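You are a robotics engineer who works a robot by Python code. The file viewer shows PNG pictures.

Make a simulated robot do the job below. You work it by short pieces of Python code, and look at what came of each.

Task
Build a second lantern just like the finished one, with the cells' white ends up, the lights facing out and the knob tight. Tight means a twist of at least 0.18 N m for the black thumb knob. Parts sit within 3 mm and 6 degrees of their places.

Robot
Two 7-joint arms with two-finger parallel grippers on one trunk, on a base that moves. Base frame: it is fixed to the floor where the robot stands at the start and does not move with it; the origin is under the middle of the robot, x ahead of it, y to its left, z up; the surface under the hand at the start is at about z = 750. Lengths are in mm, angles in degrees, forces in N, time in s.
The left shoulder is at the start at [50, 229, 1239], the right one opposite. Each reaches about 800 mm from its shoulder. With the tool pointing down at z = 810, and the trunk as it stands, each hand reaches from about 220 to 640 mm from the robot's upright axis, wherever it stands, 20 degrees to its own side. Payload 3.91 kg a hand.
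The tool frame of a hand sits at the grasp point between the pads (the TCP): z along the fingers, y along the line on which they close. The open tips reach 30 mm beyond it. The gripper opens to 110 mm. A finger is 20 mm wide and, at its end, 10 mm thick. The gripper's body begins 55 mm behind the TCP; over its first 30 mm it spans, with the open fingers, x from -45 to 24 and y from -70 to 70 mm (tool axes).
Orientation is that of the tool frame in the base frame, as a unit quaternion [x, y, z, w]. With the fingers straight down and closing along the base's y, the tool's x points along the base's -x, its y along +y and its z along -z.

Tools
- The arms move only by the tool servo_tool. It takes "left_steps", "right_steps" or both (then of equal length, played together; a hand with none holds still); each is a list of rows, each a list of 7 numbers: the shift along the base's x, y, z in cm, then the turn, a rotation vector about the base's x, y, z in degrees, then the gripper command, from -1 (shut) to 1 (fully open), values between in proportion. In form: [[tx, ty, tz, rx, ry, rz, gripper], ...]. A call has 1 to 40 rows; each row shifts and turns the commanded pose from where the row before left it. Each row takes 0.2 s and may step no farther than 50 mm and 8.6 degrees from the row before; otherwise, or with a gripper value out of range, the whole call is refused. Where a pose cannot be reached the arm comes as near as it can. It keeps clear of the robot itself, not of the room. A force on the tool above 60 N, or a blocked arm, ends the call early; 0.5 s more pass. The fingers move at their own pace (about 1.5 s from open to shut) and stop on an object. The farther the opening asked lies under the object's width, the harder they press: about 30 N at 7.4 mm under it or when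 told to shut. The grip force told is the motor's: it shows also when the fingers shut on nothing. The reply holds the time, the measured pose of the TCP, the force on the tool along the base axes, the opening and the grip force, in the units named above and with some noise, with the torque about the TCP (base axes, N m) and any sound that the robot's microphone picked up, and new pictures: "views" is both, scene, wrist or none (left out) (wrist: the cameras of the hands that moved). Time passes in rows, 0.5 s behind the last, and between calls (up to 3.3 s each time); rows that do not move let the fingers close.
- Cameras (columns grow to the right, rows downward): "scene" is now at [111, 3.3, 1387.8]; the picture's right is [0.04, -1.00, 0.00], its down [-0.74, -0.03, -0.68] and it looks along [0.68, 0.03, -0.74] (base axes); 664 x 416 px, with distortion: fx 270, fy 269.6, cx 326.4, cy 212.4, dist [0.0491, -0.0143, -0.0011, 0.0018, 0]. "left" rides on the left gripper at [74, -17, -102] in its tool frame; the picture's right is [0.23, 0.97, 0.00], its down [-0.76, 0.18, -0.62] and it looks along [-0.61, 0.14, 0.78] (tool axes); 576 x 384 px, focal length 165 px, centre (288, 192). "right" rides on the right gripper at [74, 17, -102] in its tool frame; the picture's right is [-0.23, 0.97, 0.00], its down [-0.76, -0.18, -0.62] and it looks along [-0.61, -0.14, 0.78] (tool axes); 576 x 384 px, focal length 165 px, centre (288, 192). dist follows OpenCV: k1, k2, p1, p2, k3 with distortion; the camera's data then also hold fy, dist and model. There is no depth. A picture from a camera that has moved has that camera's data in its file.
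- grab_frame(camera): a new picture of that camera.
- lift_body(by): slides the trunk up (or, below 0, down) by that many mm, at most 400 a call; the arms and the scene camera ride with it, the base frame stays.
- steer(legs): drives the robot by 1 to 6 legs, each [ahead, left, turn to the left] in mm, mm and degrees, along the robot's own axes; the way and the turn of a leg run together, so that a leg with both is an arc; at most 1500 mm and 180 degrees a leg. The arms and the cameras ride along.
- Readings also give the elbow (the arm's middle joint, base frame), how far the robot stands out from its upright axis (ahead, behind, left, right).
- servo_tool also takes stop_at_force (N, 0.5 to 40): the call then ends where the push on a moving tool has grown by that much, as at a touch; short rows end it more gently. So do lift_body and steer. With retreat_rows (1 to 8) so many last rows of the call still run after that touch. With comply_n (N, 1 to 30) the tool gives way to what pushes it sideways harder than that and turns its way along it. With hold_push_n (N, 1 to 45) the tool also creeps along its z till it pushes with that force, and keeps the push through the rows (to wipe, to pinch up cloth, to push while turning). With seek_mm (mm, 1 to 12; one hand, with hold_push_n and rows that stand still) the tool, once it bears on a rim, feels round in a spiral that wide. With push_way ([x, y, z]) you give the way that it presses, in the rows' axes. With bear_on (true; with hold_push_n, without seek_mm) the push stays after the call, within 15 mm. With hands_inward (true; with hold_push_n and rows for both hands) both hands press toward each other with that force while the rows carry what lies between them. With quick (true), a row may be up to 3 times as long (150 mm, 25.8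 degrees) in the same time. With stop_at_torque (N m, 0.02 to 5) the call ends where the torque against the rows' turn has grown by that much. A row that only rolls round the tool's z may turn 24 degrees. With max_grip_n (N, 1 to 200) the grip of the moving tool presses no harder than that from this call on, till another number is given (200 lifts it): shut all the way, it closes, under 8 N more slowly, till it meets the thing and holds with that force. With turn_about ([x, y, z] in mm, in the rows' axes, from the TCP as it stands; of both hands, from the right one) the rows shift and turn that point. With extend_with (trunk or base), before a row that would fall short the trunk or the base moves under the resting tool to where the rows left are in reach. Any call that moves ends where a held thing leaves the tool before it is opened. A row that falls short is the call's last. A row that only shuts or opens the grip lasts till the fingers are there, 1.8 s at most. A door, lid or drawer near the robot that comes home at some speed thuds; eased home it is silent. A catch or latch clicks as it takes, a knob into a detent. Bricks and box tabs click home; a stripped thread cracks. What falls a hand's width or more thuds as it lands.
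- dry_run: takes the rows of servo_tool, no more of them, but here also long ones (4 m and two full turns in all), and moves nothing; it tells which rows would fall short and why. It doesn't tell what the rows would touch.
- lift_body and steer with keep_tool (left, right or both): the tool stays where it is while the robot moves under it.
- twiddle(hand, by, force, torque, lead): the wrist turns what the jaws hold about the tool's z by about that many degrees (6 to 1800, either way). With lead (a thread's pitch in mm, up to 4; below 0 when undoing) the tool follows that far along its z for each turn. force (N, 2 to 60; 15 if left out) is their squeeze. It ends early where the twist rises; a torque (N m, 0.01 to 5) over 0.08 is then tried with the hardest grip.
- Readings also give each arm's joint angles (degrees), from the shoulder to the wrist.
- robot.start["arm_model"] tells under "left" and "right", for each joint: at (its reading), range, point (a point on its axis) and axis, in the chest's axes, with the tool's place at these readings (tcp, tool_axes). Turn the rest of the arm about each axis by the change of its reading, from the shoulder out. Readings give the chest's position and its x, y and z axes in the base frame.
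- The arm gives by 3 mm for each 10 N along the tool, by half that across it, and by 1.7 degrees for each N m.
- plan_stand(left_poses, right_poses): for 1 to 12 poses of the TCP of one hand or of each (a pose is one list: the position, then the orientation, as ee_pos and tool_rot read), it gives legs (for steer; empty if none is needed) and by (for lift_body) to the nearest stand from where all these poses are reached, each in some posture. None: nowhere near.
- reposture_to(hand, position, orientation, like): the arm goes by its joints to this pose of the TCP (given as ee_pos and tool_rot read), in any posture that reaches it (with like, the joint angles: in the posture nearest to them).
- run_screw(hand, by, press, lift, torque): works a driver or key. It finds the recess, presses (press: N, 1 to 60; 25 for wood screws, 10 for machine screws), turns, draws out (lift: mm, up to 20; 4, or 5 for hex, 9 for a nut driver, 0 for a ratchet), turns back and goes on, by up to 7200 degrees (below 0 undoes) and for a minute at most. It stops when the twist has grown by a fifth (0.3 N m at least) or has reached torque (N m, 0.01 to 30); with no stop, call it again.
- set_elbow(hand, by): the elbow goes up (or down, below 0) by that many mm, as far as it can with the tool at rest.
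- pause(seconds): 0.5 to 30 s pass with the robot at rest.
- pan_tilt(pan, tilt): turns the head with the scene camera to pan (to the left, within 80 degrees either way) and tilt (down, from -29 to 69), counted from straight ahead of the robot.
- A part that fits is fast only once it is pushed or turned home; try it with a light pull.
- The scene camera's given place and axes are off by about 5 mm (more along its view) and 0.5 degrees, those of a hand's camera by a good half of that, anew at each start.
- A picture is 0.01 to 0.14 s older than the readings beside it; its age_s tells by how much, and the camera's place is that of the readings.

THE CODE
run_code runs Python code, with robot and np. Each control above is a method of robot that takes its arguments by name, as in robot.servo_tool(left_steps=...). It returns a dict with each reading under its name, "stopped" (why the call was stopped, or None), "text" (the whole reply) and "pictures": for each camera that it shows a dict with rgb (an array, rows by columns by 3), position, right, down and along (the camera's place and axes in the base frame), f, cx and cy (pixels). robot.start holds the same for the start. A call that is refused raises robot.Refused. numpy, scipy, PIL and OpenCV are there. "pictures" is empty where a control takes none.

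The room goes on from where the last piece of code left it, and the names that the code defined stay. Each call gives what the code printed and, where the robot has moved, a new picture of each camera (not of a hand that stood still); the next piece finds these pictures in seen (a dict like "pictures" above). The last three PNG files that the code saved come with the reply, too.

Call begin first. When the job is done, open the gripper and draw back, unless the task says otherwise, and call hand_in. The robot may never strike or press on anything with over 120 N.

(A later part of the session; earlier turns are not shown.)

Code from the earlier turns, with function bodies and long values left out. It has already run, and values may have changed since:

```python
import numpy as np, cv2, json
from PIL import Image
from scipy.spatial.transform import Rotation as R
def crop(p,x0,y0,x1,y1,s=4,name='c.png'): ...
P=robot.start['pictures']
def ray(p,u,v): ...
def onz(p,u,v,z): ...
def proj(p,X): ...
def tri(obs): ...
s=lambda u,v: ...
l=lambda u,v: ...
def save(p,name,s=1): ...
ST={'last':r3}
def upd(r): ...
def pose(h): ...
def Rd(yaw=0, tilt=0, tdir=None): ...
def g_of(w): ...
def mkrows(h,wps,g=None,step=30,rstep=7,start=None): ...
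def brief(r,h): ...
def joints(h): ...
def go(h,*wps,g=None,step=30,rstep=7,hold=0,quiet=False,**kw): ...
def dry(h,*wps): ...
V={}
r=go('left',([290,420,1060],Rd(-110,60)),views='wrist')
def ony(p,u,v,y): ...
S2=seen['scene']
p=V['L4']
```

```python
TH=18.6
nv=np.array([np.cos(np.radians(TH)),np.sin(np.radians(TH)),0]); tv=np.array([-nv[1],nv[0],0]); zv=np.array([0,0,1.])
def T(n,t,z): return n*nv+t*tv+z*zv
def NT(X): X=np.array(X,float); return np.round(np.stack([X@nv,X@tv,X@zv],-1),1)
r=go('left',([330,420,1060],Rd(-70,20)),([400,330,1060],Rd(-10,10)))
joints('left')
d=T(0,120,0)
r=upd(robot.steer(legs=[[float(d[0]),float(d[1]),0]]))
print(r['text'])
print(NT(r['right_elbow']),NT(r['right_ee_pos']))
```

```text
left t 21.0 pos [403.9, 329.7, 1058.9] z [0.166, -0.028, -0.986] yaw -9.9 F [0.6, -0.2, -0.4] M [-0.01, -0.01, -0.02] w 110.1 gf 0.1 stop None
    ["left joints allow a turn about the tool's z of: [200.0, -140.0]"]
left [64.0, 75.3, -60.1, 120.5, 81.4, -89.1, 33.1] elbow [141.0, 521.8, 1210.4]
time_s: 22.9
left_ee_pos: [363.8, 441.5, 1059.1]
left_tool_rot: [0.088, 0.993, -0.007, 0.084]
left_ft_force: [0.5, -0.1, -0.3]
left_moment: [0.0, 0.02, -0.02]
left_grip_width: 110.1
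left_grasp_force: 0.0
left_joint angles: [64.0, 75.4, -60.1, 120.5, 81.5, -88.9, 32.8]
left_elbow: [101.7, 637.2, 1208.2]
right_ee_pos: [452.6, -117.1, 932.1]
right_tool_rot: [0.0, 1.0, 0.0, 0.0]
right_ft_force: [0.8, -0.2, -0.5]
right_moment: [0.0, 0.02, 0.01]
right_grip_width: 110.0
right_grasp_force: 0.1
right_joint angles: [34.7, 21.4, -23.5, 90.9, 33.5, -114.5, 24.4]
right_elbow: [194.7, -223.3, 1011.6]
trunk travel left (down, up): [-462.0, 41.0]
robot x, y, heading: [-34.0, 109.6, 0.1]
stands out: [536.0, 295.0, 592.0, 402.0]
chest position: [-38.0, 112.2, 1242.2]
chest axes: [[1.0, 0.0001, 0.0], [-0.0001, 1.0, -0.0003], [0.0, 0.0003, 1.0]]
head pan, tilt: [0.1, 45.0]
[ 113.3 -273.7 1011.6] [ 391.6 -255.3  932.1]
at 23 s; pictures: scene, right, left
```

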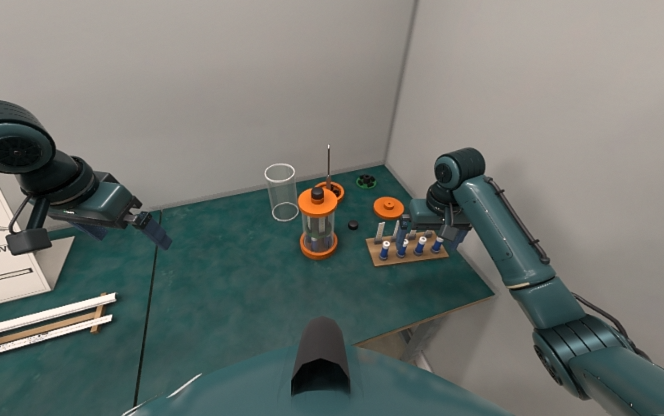

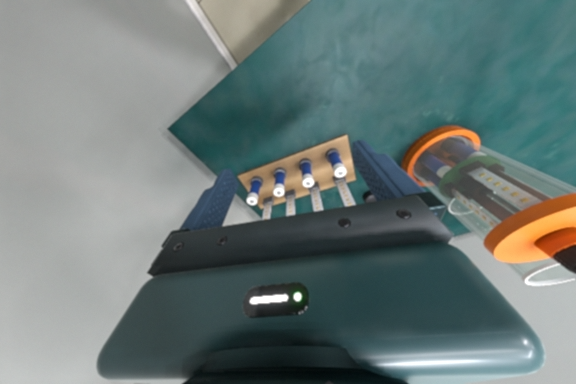

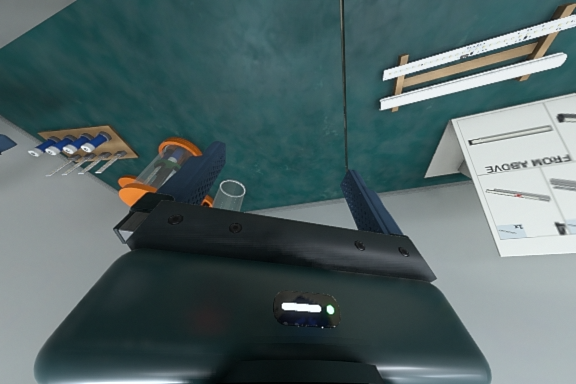

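```python
def nt(h): 
    r=ST['last']; print(h,'NT tcp',NT(r[h+'_ee_pos']),'elbow',NT(r[h+'_elbow']),'J',r[h+'_joint angles'])
dry('right',([430,-117,1070],Rd(0,25)))
r=go('right',([440,-117,1000],Rd(0,15))); nt('right')
r=go('right',([430,-117,1070],Rd(0,25))); nt('right')
r=upd(robot.steer(legs=[[0,0,18.5]]))
print(r['text']); nt('right'); nt('left')
```

```text
every row is in reach
right t 24.0 pos [441.0, -116.7, 999.6] z [0.26, 0.001, -0.966] yaw -0.2 F [0.3, -0.4, -0.4] M [0.03, 0.02, -0.02] w 110.0 gf 0.1 stop None
    ["right joints allow a turn about the tool's z of: [140.0, -230.0]"]
right NT tcp [ 380.7 -251.3  999.6] elbow [  84.4 -320.  1033.3] J [35.8, 32.5, -27.9, 109.7, 40.5, -109.8, 36.2]
right t 25.0 pos [430.3, -116.9, 1071.0] z [0.422, -0.003, -0.907] yaw 0.2 F [0.6, -0.5, 0.3] M [0.01, -0.04, 0.02] w 110.0 gf 0.0 stop None
    ["right joints allow a turn about the tool's z of: [130.0, -230.0]"]
right NT tcp [ 370.5 -248.  1071. ] elbow [  78.5 -356.6 1082.3] J [44.5, 42.0, -33.2, 120.5, 48.1, -107.6, 46.0]
time_s: 26.5
left_ee_pos: [239.1, 551.4, 1058.9]
left_tool_rot: [-0.072, 0.994, 0.006, 0.086]
left_ft_force: [0.4, 0.2, -0.2]
left_moment: [0.02, 0.0, 0.01]
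left_grip_width: 110.1
left_grasp_force: 0.0
left_joint angles: [64.0, 75.4, -60.1, 120.6, 81.6, -88.9, 32.8]
left_elbow: [-69.2, 657.8, 1209.5]
right_ee_pos: [477.5, 41.7, 1071.8]
right_tool_rot: [-0.159, 0.964, 0.032, 0.212]
right_ft_force: [-0.1, 0.0, -0.6]
right_moment: [-0.02, 0.01, 0.01]
right_grip_width: 110.0
right_grasp_force: 0.1
right_joint angles: [44.6, 41.9, -33.2, 120.5, 48.1, -107.8, 45.9]
right_elbow: [313.7, -219.6, 1082.8]
trunk travel left (down, up): [-462.0, 41.0]
robot x, y, heading: [-39.1, 108.9, 18.5]
stands out: [489.0, 295.0, 592.0, 501.0]
chest position: [-37.9, 112.1, 1242.0]
chest axes: [[0.9486, 0.3164, -0.0001], [-0.3164, 0.9486, 0.0002], [0.0001, -0.0002, 1.0]]
head pan, tilt: [0.1, 45.0]
right NT tcp [ 465.9 -112.8 1071.8] elbow [ 227.3 -308.2 1082.8] J [44.6, 41.9, -33.2, 120.5, 48.1, -107.8, 45.9]
left NT tcp [ 402.5  446.3 1058.9] elbow [ 144.2  645.5 1209.5] J [64.0, 75.4, -60.1, 120.6, 81.6, -88.9, 32.8]
at 26 s; pictures: scene, right, left
```

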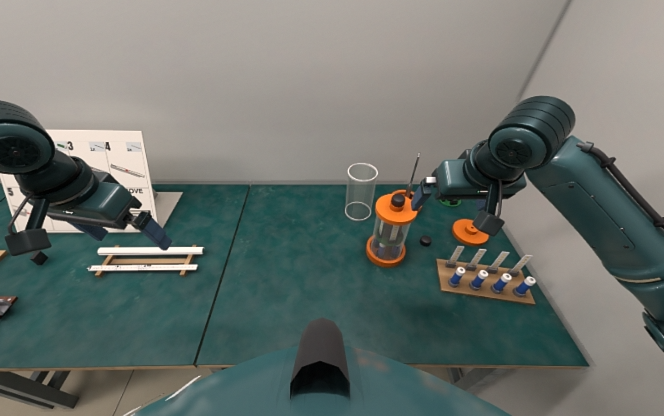

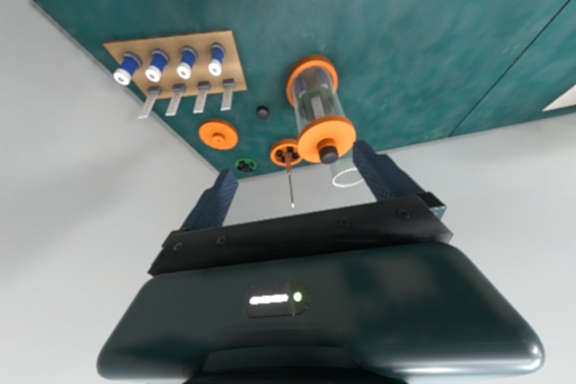

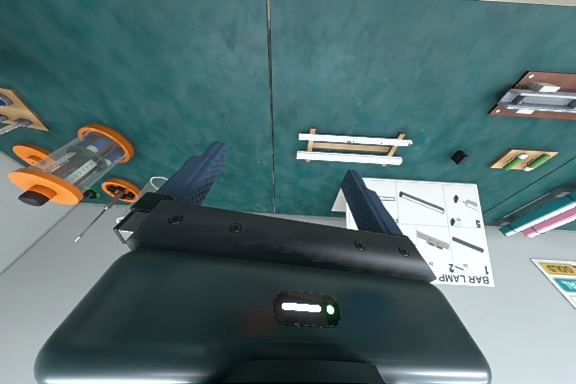

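```python
V['S1']=seen['scene'];V['R1']=seen['right'];V['L6']=seen['left']
t0=ST['last']['time_s']
r=upd(robot.steer(legs=[[60,0,0]])); print(r['time_s'],r['stopped'],NT(r['chest position']))
r=upd(robot.steer(legs=[[55,0,0]])); print(r['time_s'],r['stopped'],NT(r['chest position']))
print(r['text'])
```

```text
27.8 None [  59.   117.8 1242.8]
29.0 None [ 113.7  117.6 1242.7]
time_s: 29.0
left_ee_pos: [348.4, 587.3, 1058.6]
left_tool_rot: [-0.072, 0.994, 0.006, 0.086]
left_ft_force: [-0.4, -0.7, 0.4]
left_moment: [-0.02, 0.02, 0.02]
left_grip_width: 110.1
left_grasp_force: 0.1
left_joint angles: [64.0, 75.4, -60.1, 120.5, 81.6, -89.0, 32.8]
left_elbow: [34.5, 690.0, 1209.2]
right_ee_pos: [585.0, 78.7, 1071.0]
right_tool_rot: [-0.159, 0.964, 0.032, 0.212]
right_ft_force: [0.6, -0.5, -0.3]
right_moment: [0.02, 0.02, 0.04]
right_grip_width: 110.0
right_grasp_force: 0.1
right_joint angles: [44.5, 41.9, -33.1, 120.5, 48.1, -107.8, 45.9]
right_elbow: [420.5, -187.2, 1083.6]
trunk travel left (down, up): [-462.0, 41.0]
robot x, y, heading: [69.9, 148.7, 18.4]
stands out: [490.0, 295.0, 592.0, 501.0]
chest position: [70.3, 147.7, 1242.7]
chest axes: [[0.9487, 0.3161, -0.0007], [-0.3161, 0.9487, 0.0], [0.0007, 0.0002, 1.0]]
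head pan, tilt: [0.1, 45.0]
at 29 s; pictures: scene, right, left
```

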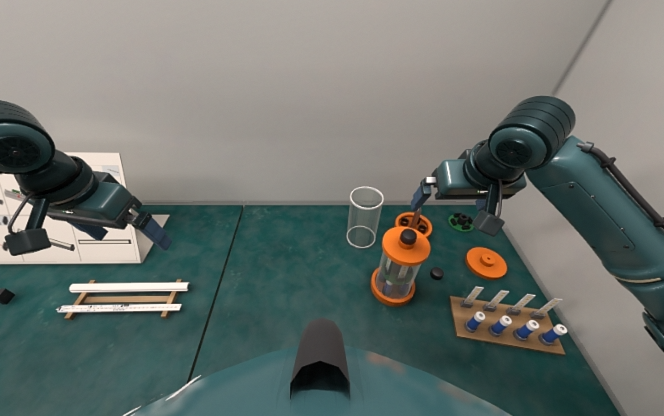

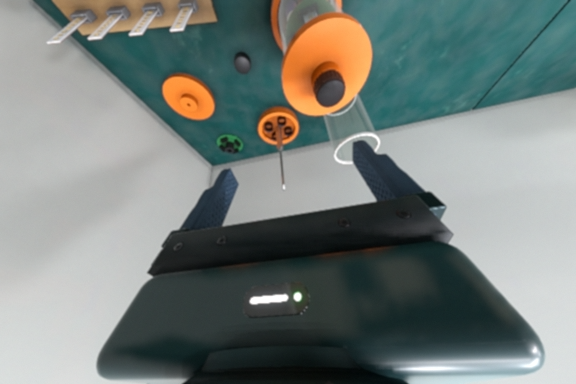

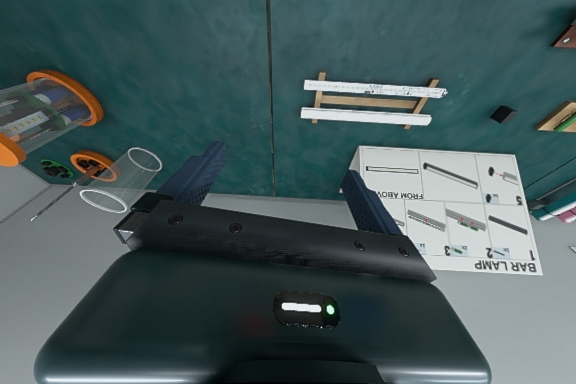

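```python
def Rt(yaw=0,tilt=0,tdir=None): return Rd(yaw+TH,tilt,None if tdir is None else tdir+TH)
def shot(h,key=None):
    r=upd(robot.grab_frame(camera=h)); p=r['pictures'][h]
    if h!='scene':
        pp,q=pose(h); p['tp']=pp; p['tq']=q; p['hand']=h
    if key: V[key]=p
    return p
def zoom(p,X,rad,s=8,name='a.png',rot=False):
    u,v=proj(p,X)[0]; x0=int(max(0,round(u-rad)));y0=int(max(0,round(v-rad)))
    crop(p,x0,y0,int(x0+2*rad),int(y0+2*rad),s,name); print(name,'origin',x0,y0,'scale',s)
    return x0,y0
V['S2']=seen['scene'];V['R2']=seen['right'];V['L7']=seen['left']
dry('right',(T(680,-200,1050),Rt(0,15)),(T(690,-220,960),Rt(0,25)))
r=go('right',(T(680,-200,1050),Rt(0,15)),hold=1); nt('right')
rr=robot.grab_frame(camera='right'); print(rr.keys(), rr['text'])
p=shot('right','R3')
zoom(p,T(800,-230,770),70,8,'a.png')
```

```text
every row is in reach
right t 30.6 pos [710.4, 27.2, 1050.3] z [0.243, 0.089, -0.966] yaw 19.0 F [0.0, -0.1, -0.1] M [0.0, 0.0, 0.01] w 110.0 gf 0.1 stop None
    ["right joints allow a turn about the tool's z of: [170.0, -200.0]"]
right NT tcp [ 682.  -200.8 1050.3] elbow [ 374.2 -303.8 1121.1] J [56.6, 40.8, -37.3, 84.6, 53.8, -100.2, 23.3]
dict_keys(['stopped', 'text', 'taken', 'pictures']) taken
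a.png origin 209 57 scale 8
at 31 s; pictures: scene, right, a.png
```

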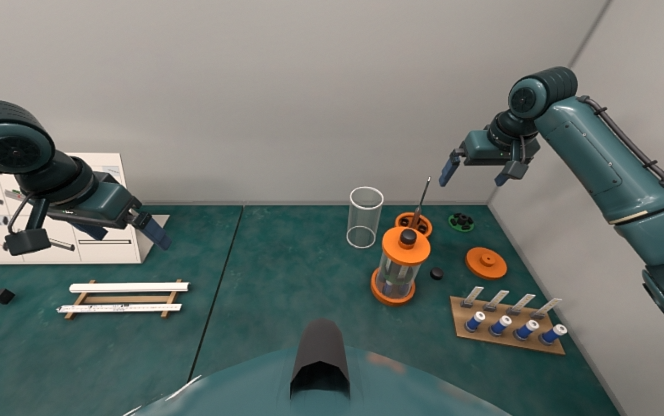

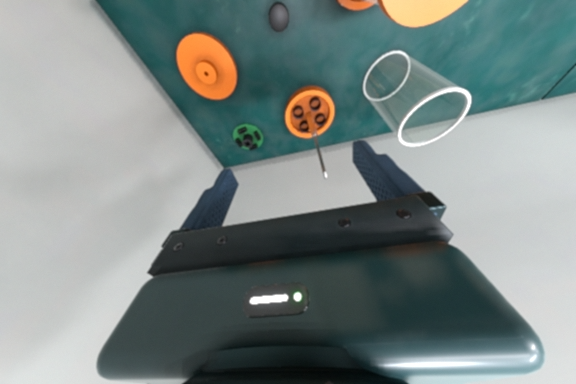

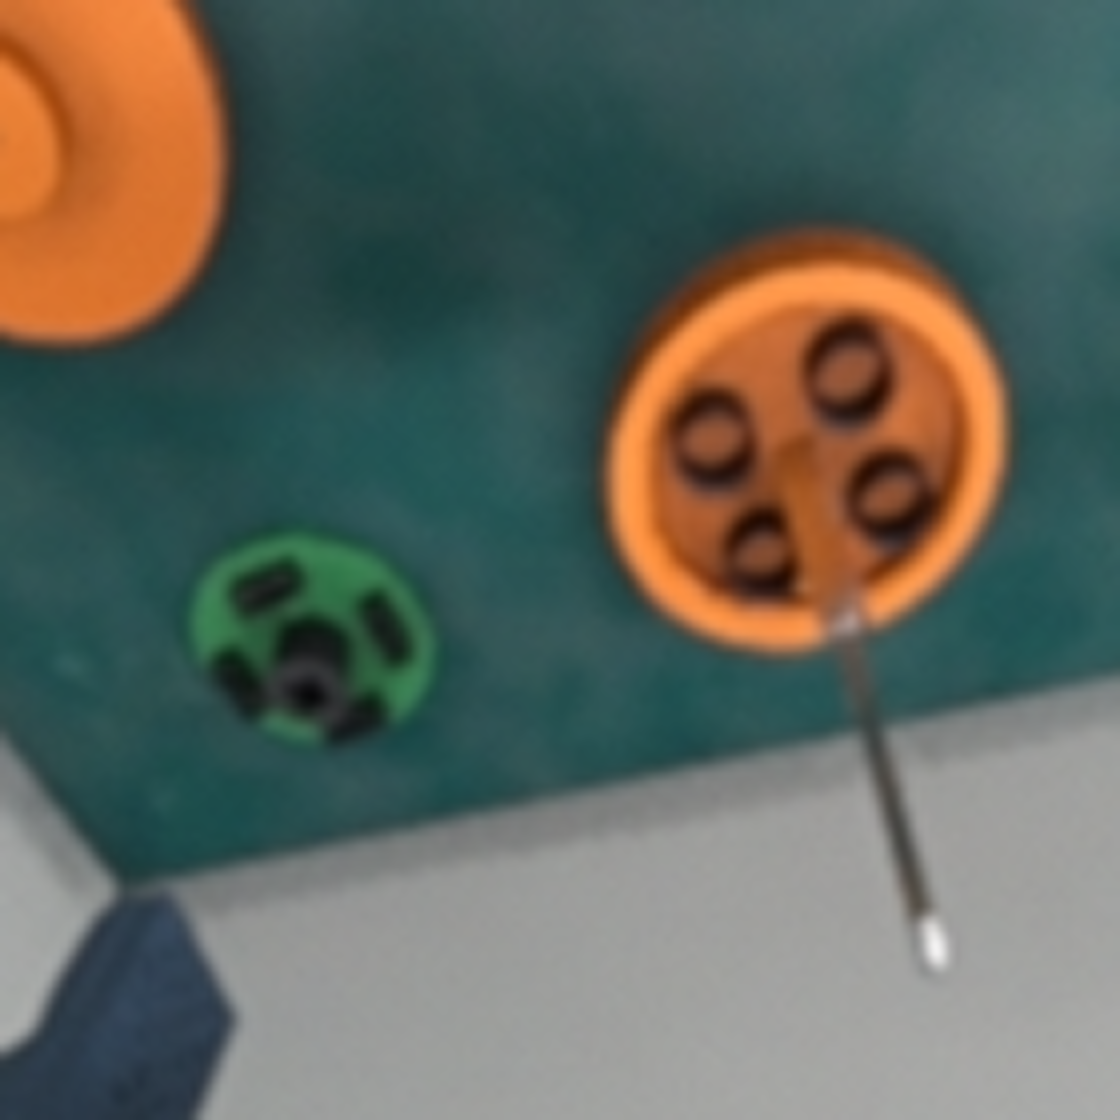

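```python
dry('right',(T(700,-255,1000),Rt(0,20)),(T(745,-262,890),Rt(0,25)))
r=go('right',(T(700,-255,1000),Rt(0,20)),hold=1); nt('right'); shot('right','R4')
r=go('right',(T(725,-262,890),Rt(0,25)),hold=1); nt('right'); p=shot('right','R5')
zoom(p,T(792,-157,800),70,8,'a.png')
zoom(p,T(817,-316,760),40,12,'b.png')
```

```text
every row is in reach
right t 31.8 pos [745.4, -17.7, 999.8] z [0.327, 0.104, -0.939] yaw 18.1 F [0.4, -0.2, 0.7] M [0.02, -0.01, 0.0] w 110.0 gf 0.1 stop None
    ["right joints allow a turn about the tool's z of: [220.0, -190.0]"]
right NT tcp [ 700.8 -254.5  999.8] elbow [ 349.4 -320.8 1106.3] J [50.4, 44.2, -35.7, 78.7, 51.4, -86.4, 16.2]
right t 33.1 pos [771.5, -17.9, 891.2] z [0.399, 0.136, -0.907] yaw 19.0 F [0.1, -0.2, -0.3] M [0.02, 0.0, 0.0] w 110.0 gf 0.0 stop None
    ["right joints allow a turn about the tool's z of: [230.0, -190.0]"]
right NT tcp [ 725.5 -263.   891.2] elbow [ 347.3 -295.5 1073.8] J [43.5, 38.5, -36.9, 64.9, 46.6, -66.1, 9.7]
a.png origin 302 64 scale 8
b.png origin 220 109 scale 12
at 33 s; pictures: scene, right, a.png, b.png
```

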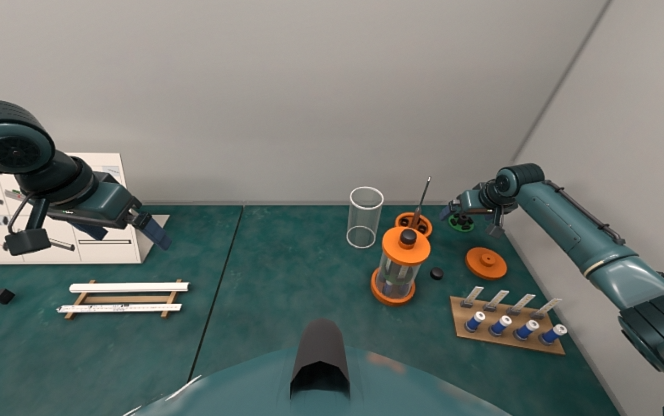

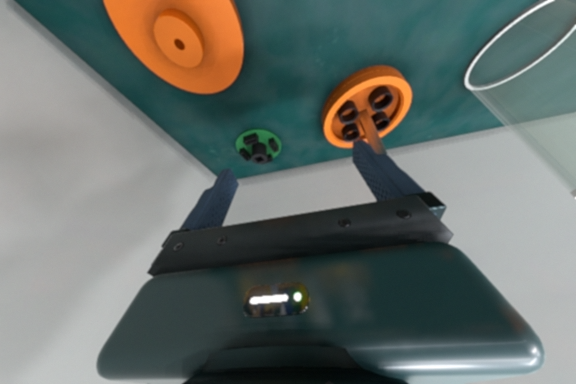

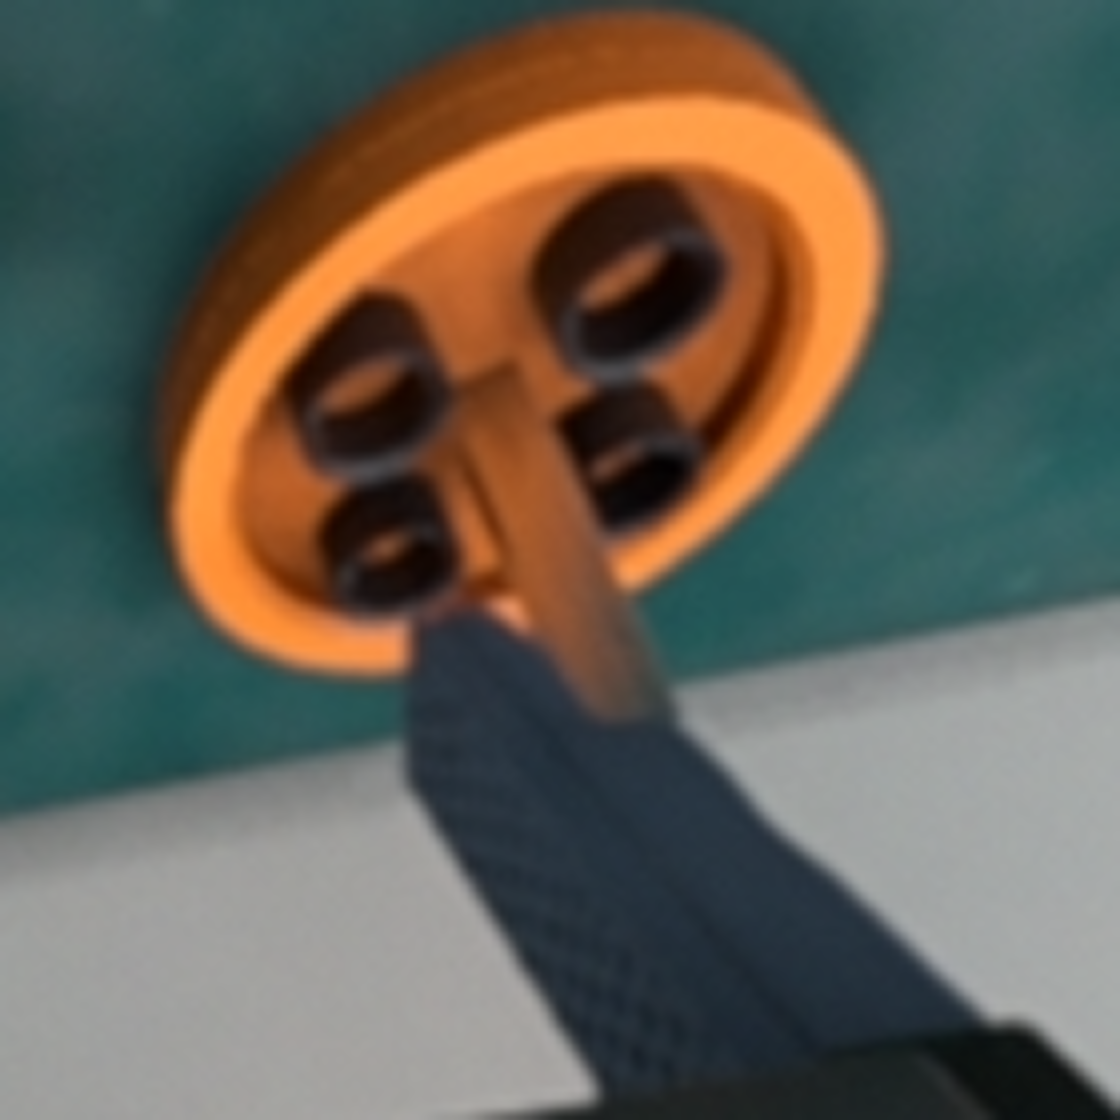

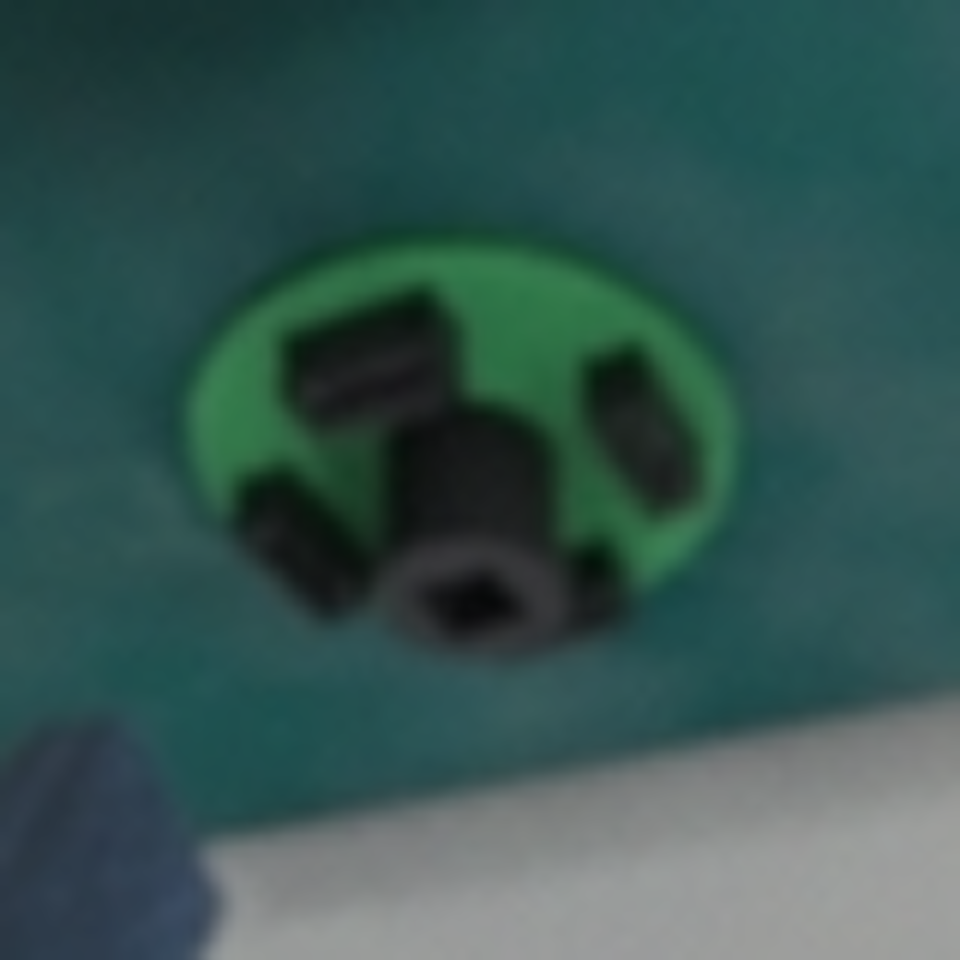

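```python
r=go('right',(T(680,-262,940),Rt(0,10)),hold=1); nt('right'); shot('right','R6')
r=go('right',(T(580,-262,930),Rt(0,10)),hold=1); nt('right'); shot('right','R7')
r=go('right',(T(500,-270,920),Rt(0,5)),hold=1); nt('right'); p=shot('right','R8')
save(p,'a.png',2)
```

```text
right t 34.3 pos [725.0, -30.4, 940.1] z [0.171, 0.052, -0.984] yaw 18.5 F [-0.7, -0.1, -0.5] M [0.01, -0.01, 0.0] w 110.0 gf 0.0 stop None
    ["right joints allow a turn about the tool's z of: [220.0, -190.0]"]
right NT tcp [ 677.4 -260.1  940.1] elbow [ 349.6 -314.  1097.6] J [48.4, 42.6, -39.0, 72.1, 53.1, -87.7, 13.4]
right t 35.8 pos [634.4, -64.3, 929.7] z [0.162, 0.057, -0.985] yaw 18.4 F [-0.2, -0.1, -0.1] M [0.01, -0.02, 0.0] w 110.0 gf 0.0 stop None
    ["right joints allow a turn about the tool's z of: [220.0, -200.0]"]
right NT tcp [ 580.8 -263.3  929.7] elbow [ 264.8 -368.9 1100.2] J [30.3, 57.4, -33.0, 97.5, 58.7, -85.8, 23.7]
right t 36.9 pos [559.0, -93.8, 919.4] z [0.082, 0.028, -0.996] yaw 18.9 F [0.2, 0.2, -0.5] M [0.03, -0.01, 0.02] w 110.0 gf 0.1 stop None
    ["right joints allow a turn about the tool's z of: [170.0, -200.0]"]
right NT tcp [ 499.9 -267.2  919.4] elbow [ 213.  -398.5 1133.1] J [16.8, 69.4, -29.5, 110.6, 65.0, -82.1, 29.2]
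at 37 s; pictures: scene, right, a.png
```

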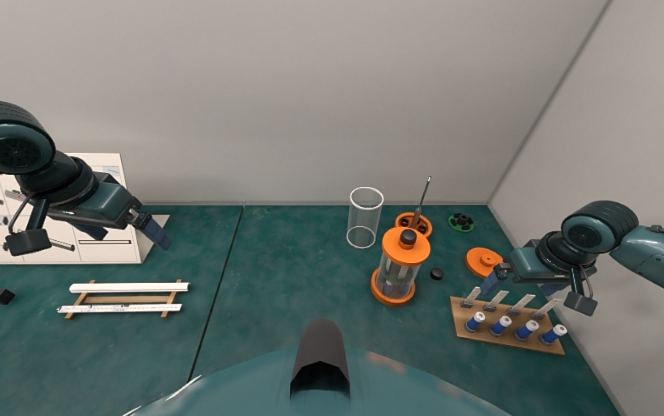

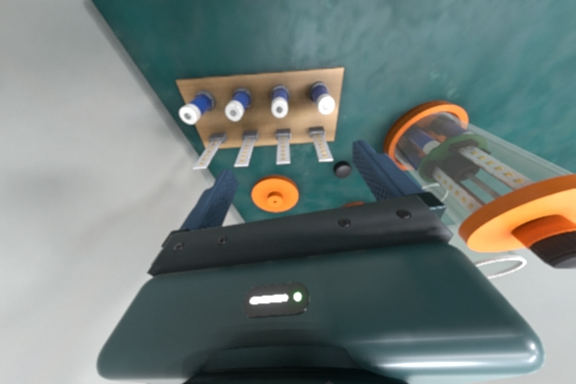

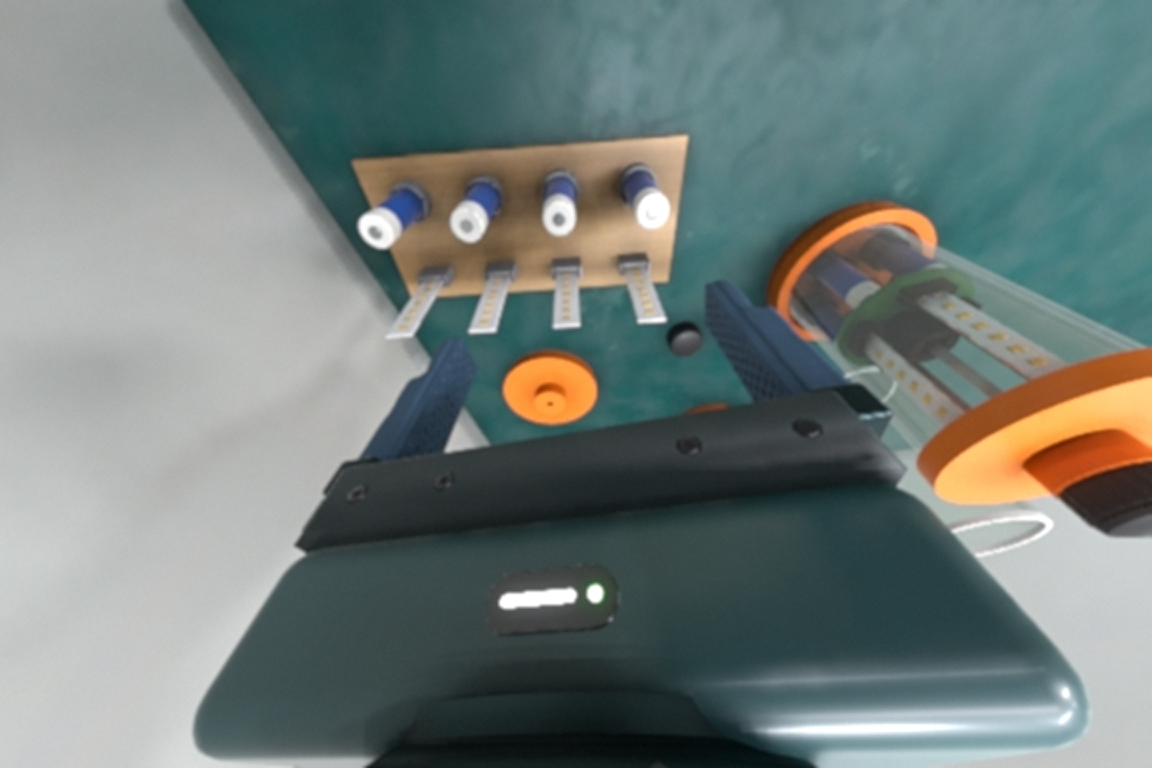

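```python
print(ST['last']['stands out'])
r=upd(robot.steer(legs=[[0,75,0]],keep_tool='right')); print(r['stopped'],r['stands out'],NT(r['chest position'])); nt('right'); nt('left')
p=shot('right','R9')
```

```text
[439.0, 295.0, 592.0, 586.0]
stopped in leg 1: the robot was blocked (the scanner: something stands in the base's way); the commanded pose is now the measured one [439.0, 295.0, 592.0, 591.0] [ 114.5  154.7 1243.1]
right NT tcp [ 500.3 -267.3  921.3] elbow [ 205.9 -371.4 1150.3] J [14.3, 73.5, -27.6, 106.5, 69.0, -78.2, 23.5]
left NT tcp [ 517.1  482.7 1059.4] elbow [ 254.   678.9 1207. ] J [63.9, 75.4, -60.1, 120.5, 81.5, -88.9, 32.8]
at 40 s; pictures: scene, left
```

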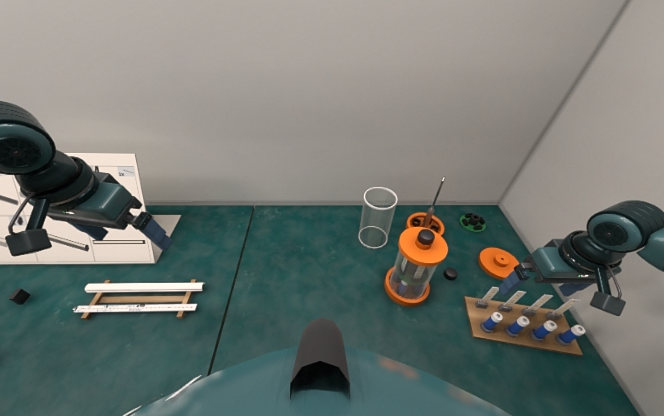

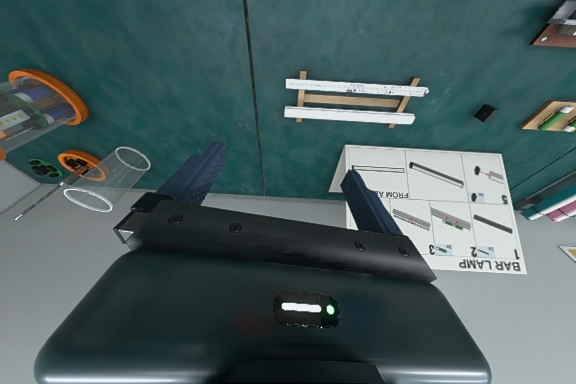

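```python
V['S3']=seen['scene']
r=upd(robot.set_elbow(hand='right',by=-100)); print(r['stopped'],r['stands out']); nt('right')
# wall corner line from several views
def plane(p,a,b):
    o,d1=ray(p,*a);_,d2=ray(p,*b);n=np.cross(d1,d2);return o,n/np.linalg.norm(n)
obs=[(P['scene'],(390,10),(370,148)),(V['S2'],(608,3),(490,195)),(V['L4'],(891/2,430/2),(985/2,750/2)),(V['S3'],(627,3),(500,197))]
A=[];b=[]
for p,a,c in obs:
    o,n=plane(p,a,c); o2=o.copy(); A.append(n[:2]); b.append(n@o-n[2]*900); print(n)
X=np.linalg.lstsq(np.array(A),np.array(b),rcond=None)[0]; print(NT([X[0],X[1],900]),np.array(A)@X-b)
for u,v in [(500,205),(625,400)]: print(NT(onz(V['S3'],u,v,750)))
for u,v in [(254,205),(209,372)]: print('seam',NT(onz(V['S3'],u,v,750)))
```

```text
None [439.0, 295.0, 592.0, 544.0]
right NT tcp [ 500.  -267.1  921.4] elbow [ 191.5 -319.1 1057.6] J [2.8, 52.6, -0.2, 106.5, 53.4, -97.5, 12.9]
[ 0.15  0.99 -0.  ]
[0.35 0.94 0.02]
[-0.71 -0.7  -0.04]
[0.38 0.92 0.02]
[ 903.6 -428.2  900. ] [ 8.67 -6.16 -4.88 -6.75]
[ 908.3 -437.   750. ]
[ 355.6 -423.8  750. ]
seam [910.1 405.4 750. ]
seam [398.7 401.5 750. ]
at 41 s; pictures: scene
```

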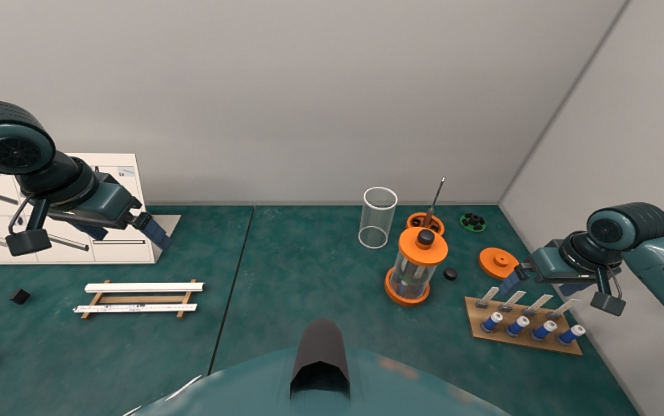

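```python
def guard():
    e=NT(ST['last']['right_elbow']); 
    if e[1]<-345:
        r=upd(robot.set_elbow(hand='right',by=-60)); print('elbow lowered',e,NT(r['right_elbow']))
cal=[(T(500,-267,920),Rt(0,5)),(T(490,-260,915),Rt(-35,5)),(T(480,-260,915),Rt(-70,10)),(T(470,-260,915),Rt(-100,0)),(T(480,-250,960),Rt(-50,20)),(T(490,-270,930),Rt(0,25)),(T(490,-260,920),Rt(35,0)),(T(490,-250,920),Rt(70,0))]
dry('right',*cal)
for i,w in enumerate(cal):
    r=go('right',w,hold=2,quiet=True); nt('right'); print(r['stopped'],r['right_ft_force'])
    if r['stopped']: break
    shot('right','C%d'%i); guard()
def mosaic(keys,name,s=1,box=(0,0,576,260),cols=2):
    ims=[V[k]['rgb'][box[1]:box[3],box[0]:box[2]] for k in keys]
    while len(ims)%cols: ims.append(ims[0]*0)
    im=np.vstack([np.hstack(ims[i:i+cols]) for i in range(0,len(ims),cols)])
    Image.fromarray(cv2.resize(im,None,fx=s,fy=s,interpolation=cv2.INTER_CUBIC)).save(name)
mosaic(['C%d'%i for i in range(8)],'a.png',1.2)
```

```text
every row is in reach
right NT tcp [ 500.  -267.2  918.7] elbow [ 191.5 -319.1 1057.6] J [2.8, 52.7, -0.5, 106.4, 53.3, -97.3, 12.9]
None [0.2, 0.3, -0.2]
right NT tcp [ 489.5 -260.5  915.1] elbow [ 191.1 -308.6 1035.6] J [2.1, 48.4, 0.8, 109.4, 46.5, -102.3, 48.5]
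None [-0.5, -0.4, -0.9]
right NT tcp [ 481.5 -258.7  916. ] elbow [ 186.4 -308.3 1043.2] J [1.1, 49.4, -2.1, 112.9, 41.4, -103.7, 86.7]
None [0.0, -0.2, 0.2]
right NT tcp [ 469.4 -260.8  914.4] elbow [ 177.1 -325.7 1058.9] J [-1.3, 54.1, 0.4, 109.6, 55.4, -100.5, 115.3]
None [1.4, -0.9, -0.9]
right NT tcp [ 480.4 -251.4  961.4] elbow [ 182.6 -359.  1119.7] J [0.5, 66.9, -10.0, 124.3, 45.9, -93.8, 83.5]
None [-0.1, 1.0, -0.6]
elbow lowered [ 182.6 -359.  1119.7] [ 177.8 -332.6 1070.5]
right NT tcp [ 487.8 -269.3  928.4] elbow [ 119.1 -356.4 1123.2] J [-28.1, 64.7, 14.6, 119.2, 53.7, -64.0, 22.4]
None [-0.3, 1.1, -0.3]
elbow lowered [ 119.1 -356.4 1123.2] [ 112.6 -319.4 1062.9]
right NT tcp [ 491.6 -259.8  921. ] elbow [ 205.5 -345.5 1096.5] J [8.7, 61.9, -13.2, 105.8, 62.6, -94.5, -15.3]
None [0.1, -0.6, -0.5]
elbow lowered [ 205.5 -345.5 1096.5] [ 202.8 -308.1 1040.5]
right NT tcp [ 490.1 -249.3  919.3] elbow [ 201.4 -339.5 1085.1] J [7.4, 59.0, -11.1, 107.7, 59.3, -96.8, -49.3]
None [0.0, 0.0, -0.2]
at 57 s; pictures: scene, right, a.png
```

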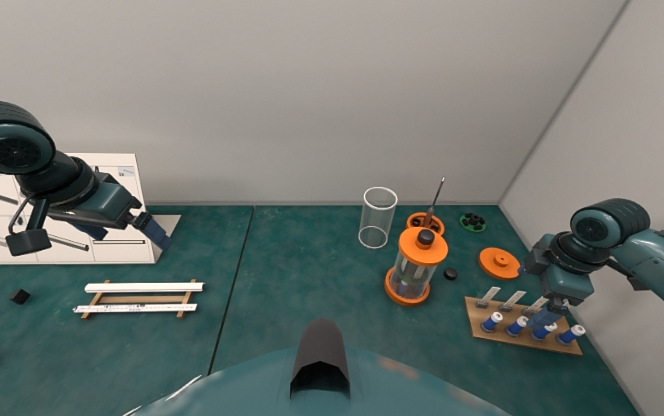

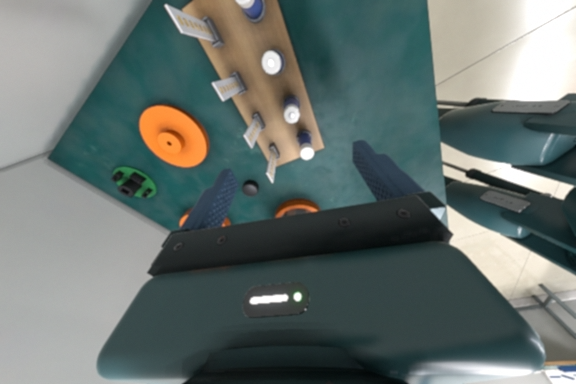

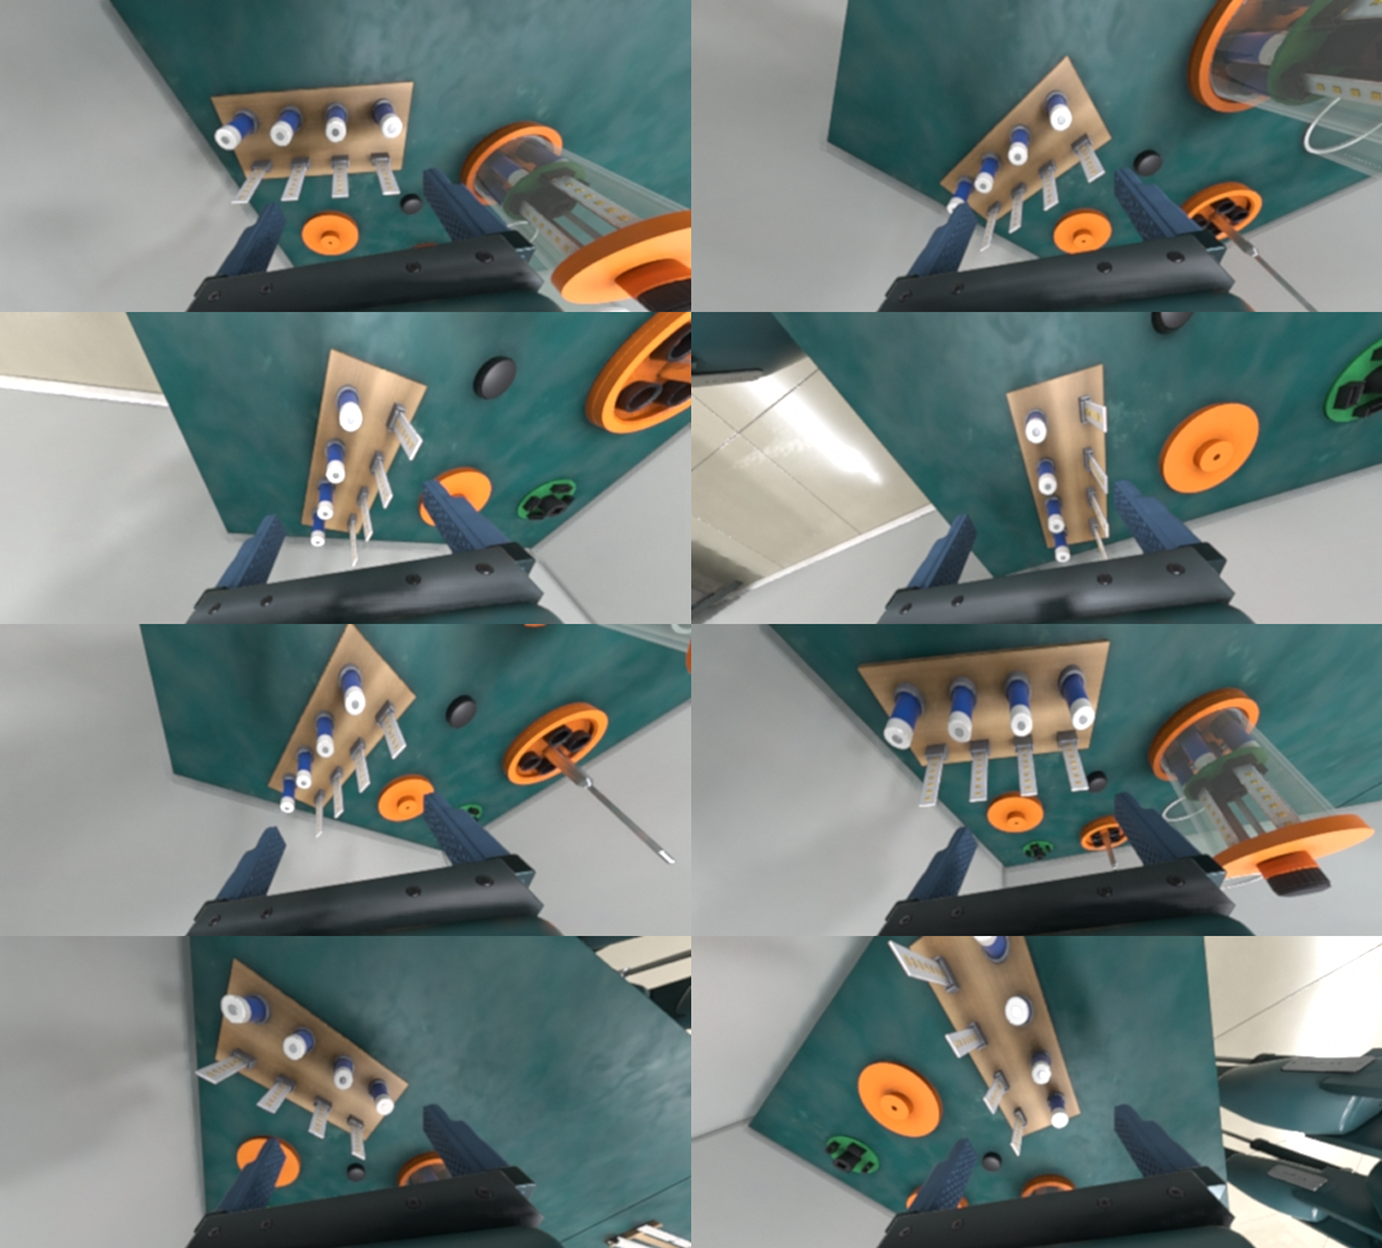

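```python
from scipy.ndimage import map_coordinates, gaussian_filter
from scipy.optimize import least_squares
CORR={'left':np.zeros(6),'right':np.zeros(6)}
def cc(p,corr=None):
    h=p.get('hand')
    if h is None: return p
    c=CORR[h] if corr is None else corr
    M=np.stack([p['right'],p['down'],p['along']],1)
    U,_,Vt=np.linalg.svd(M); M=U@Vt
    M2=M@R.from_rotvec(np.radians(c[3:6])).as_matrix()
    q=dict(p); q['position']=p['position']+M@c[:3]; q['right'],q['down'],q['along']=M2.T; q['hand']=None
    return q
def circ(c,r,n=48,a0=0,a1=360):
    a=np.radians(np.linspace(a0,a1,n,endpoint=(a1-a0<360))); 
    X=np.array(c)+r*np.stack([np.cos(a),np.sin(a),0*a],1); Tn=np.stack([-np.sin(a),np.cos(a),0*a],1)
    return X,Tn
def seg(a,b,n=12,m=0.1):
    a=np.array(a,float);b=np.array(b,float);s=np.linspace(m,1-m,n)[:,None]
    return a+(b-a)*s,np.tile((b-a)/np.linalg.norm(b-a),(n,1))
def chan(p,k):
    key='ch_'+k
    if key not in p:
        im=p['rgb'].astype(float); Rr_,G,B=im[...,0],im[...,1],im[...,2]
        p[key]=gaussian_filter({'R':Rr_,'G':G,'B':B,'Y':(Rr_+G+B)/3,'RG':Rr_-G,'RB':Rr_-B,'GR':G-Rr_,'GB':G-B,'BR':B-Rr_,'mn':im.min(2)}[k],0.5)
    return p[key]
GM={}
def polymask(polys):
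    m=np.zeros((384,576),np.uint8)
    for q in polys: cv2.fillPoly(m,[np.array(q,np.int32)],1)
    return cv2.dilate(m,np.ones((7,7),np.uint8))>0
GM['right']=polymask([[(95,384),(95,360),(147,272),(165,232),(440,190),(455,240),(548,360),(548,384)],[(175,232),(203,190),(222,168),(233,168),(240,182),(222,228)],[(352,141),(364,140),(376,152),(388,154),(428,195),(378,204),(353,162)]])
GM['left']=polymask([[(33,384),(35,350),(112,228),(145,192),(412,235),(440,280),(494,370),(494,384)],[(155,195),(191,155),(205,153),(214,140),(227,141),(227,160),(203,208)],[(340,182),(349,169),(358,170),(366,186),(378,192),(405,237),(355,230)]])
def edges(p,q,X,Tn,ch,sign,rng=4,thr=6,mask=True):
    # sign>0: channel is higher on the left (inner) side of the directed curve seen from above; 0: any
    uv=proj(q,X); t=proj(q,X+Tn*0.5)-uv; t/=np.linalg.norm(t,axis=1)[:,None]+1e-9
    nrm=np.stack([t[:,1],-t[:,0]],1)
    s=np.arange(-rng-1,rng+1.01,0.25)
    pts=uv[:,None]+nrm[:,None]*s[None,:,None]
    im=chan(p,ch)
    prof=sum(map_coordinates(im,[pts[...,1]+k*t[:,None,1],pts[...,0]+k*t[:,None,0]],order=3,mode='nearest') for k in (-0.7,0,0.7))/3
    g=(prof[:,4:]-prof[:,:-4]); ss=s[2:-2]
    g=g*sign if sign else abs(g)
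    i=np.argmax(g,1); ok=(i>0)&(i<len(ss)-1)&(g.max(1)>thr); i=np.clip(i,1,len(ss)-2); k=np.arange(len(i))
    a,b,c=g[k,i-1],g[k,i],g[k,i+1]; off=ss[i]+0.25*0.5*(a-c)/np.minimum(a-2*b+c,-1e-9)
    H,W=im.shape
    ok&=(uv[:,0]>4)&(uv[:,0]<W-5)&(uv[:,1]>4)&(uv[:,1]<H-5)&((X-q['position'])@q['along']>5)
    if mask and p.get('hand'):
        ok&=~GM[p['hand']][np.clip(uv[:,1],0,H-1).astype(int),np.clip(uv[:,0],0,W-1).astype(int)]
    return uv+nrm*np.clip(off,-rng-1,rng+1)[:,None],nrm,ok
def fit(views,model,x0,free=None,corr_hand=None,rngs=(5,3,2,1.5),prior=None,verbose=True,mask=True):
    # model(x,q)-> list of (X,Tn,chan,sign,thr[,vis])
    x=np.array(x0,float); free=list(range(len(x))) if free is None else list(free)
    c=CORR[corr_hand].copy() if corr_hand else np.zeros(0)
    def cam(p,c): return cc(p,c[:6] if (corr_hand and p.get('hand')==corr_hand) else None)
    for rng in rngs:
        E=[]
        for p in views:
            q=cam(p,c); L_=[]
            for m in model(x,q):
                e,n_,ok=edges(p,q,m[0],m[1],m[2],m[3],rng,m[4],mask)
                if len(m)>5: ok=ok&m[5]
                L_.append((e,n_,ok))
            E.append(L_)
        def res(y,per=False):
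            xx=x.copy(); xx[free]=y[:len(free)]; c2=y[len(free):]; out=[]
            for p,L_ in zip(views,E):
                q=cam(p,c2); out.append(np.concatenate([(((proj(q,m[0])-e)*n_).sum(1))[ok] for m,(e,n_,ok) in zip(model(xx,q),L_)]))
            if per: return out
            if prior is not None: out.append(prior(xx))
            if corr_hand: out.append(c2/np.array([10,10,10,2,2,2]))
            return np.concatenate(out)
        s=least_squares(res,np.r_[x[free],c],loss='cauchy',f_scale=0.35 if rng<4 else 1.0)
        x[free]=s.x[:len(free)]; c=s.x[len(free):]
    if verbose: print('n/med:',[(len(o),round(float(np.median(abs(o))),2)) if len(o) else 0 for o in res(s.x,True)])
    return (x,c) if corr_hand else x
def overlay(p,prims,center,rad,s=6,name=None,pts=None):
    q=cc(p); u,v=proj(q,center)[0]; x0=int(round(u-rad));y0=int(round(v-rad))
    M=np.array([[s,0,-s*x0+(s-1)/2],[0,s,-s*y0+(s-1)/2]],float)
    im=cv2.warpAffine(p['rgb'],M,(int(2*rad*s),int(2*rad*s)),flags=cv2.INTER_CUBIC)
    for m in prims:
        X=m[0] if isinstance(m,tuple) else m
        for k,a in enumerate(proj(q,X)):
            if isinstance(m,tuple) and len(m)>5 and not m[5][k]: continue
            b=M@np.r_[a,1]
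            if np.all(abs(b)<1e4): cv2.circle(im,(int(round(b[0])),int(round(b[1]))),2,(255,0,255),-1)
    if name: Image.fromarray(im).save(name)
    return im
def tile(ims,name,cols=3):
    ims=list(ims)
    while len(ims)%cols: ims.append(ims[0]*0)
    Image.fromarray(np.vstack([np.hstack(ims[i:i+cols]) for i in range(0,len(ims),cols)])).save(name)
def far(X,c,q,lim=0.0):
    d=np.array(c)-q['position']; d[2]=0; d/=np.linalg.norm(d); e=X-np.array(c); e[:,2]=0; e/=np.linalg.norm(e,axis=1)[:,None]
    return e@d>lim
p=V['C0']; 
k=[onz(p,u/1.2,v/1.2,756) for u,v in [(211,97),(413,82),(403,169),(240,178)]]; print(np.array(k))
print(tri([(V['C0'],330/1.2,242/1.2),(V['C3'],(1217-691)/1.2,(457-312)/1.2),(V['C7'],(895-691)/1.2,(1108-936)/1.2)]))
```

```text
[[ 532.37 -239.6   756.  ]
 [ 497.91  -24.43  756.  ]
 [ 594.55   -5.71  756.  ]
 [ 628.98 -233.61  756.  ]]
(array([ 730.4 , -101.03,  775.77]), [0.6, 3.5, 3.2])
at 57 s; pictures: none, as the robot has not moved
```

```python
def rect(cx,cy,z,a,hx,hy):
    u=np.array([np.cos(np.radians(a)),np.sin(np.radians(a)),0]);w=np.array([-u[1],u[0],0]);c=np.array([cx,cy,z])
    return [c+u*hx-w*hy,c+u*hx+w*hy,c-u*hx+w*hy,c-u*hx-w*hy]
def m_cal(x,q):
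    k=rect(*x[:6]); out=[]
    for i in range(4): out.append(seg(k[i],k[(i+1)%4],24 if i%2==0 else 12,0.05)+('R',SG,12))
    X,Tn=circ(x[6:9],x[9],48); out.append((X,Tn,'R',SG,15))
    return out
SG=1
p=V['C0'];q=cc(p)
x0=[561,-124,756,9,49,109, 728,-100,762,52]
for sg in (1,-1):
    m=m_cal(x0,q)[4]; e,n_,ok=edges(p,q,m[0],m[1],'R',sg,5,15); print(sg,ok.sum())
tile([overlay(V[k],m_cal(x0,cc(V[k])),[600,-120,756],110,3) for k in ['C0','C3','C5','C7']],'a.png',2)
```

```text
1 44
-1 0
at 57 s; pictures: a.png
```

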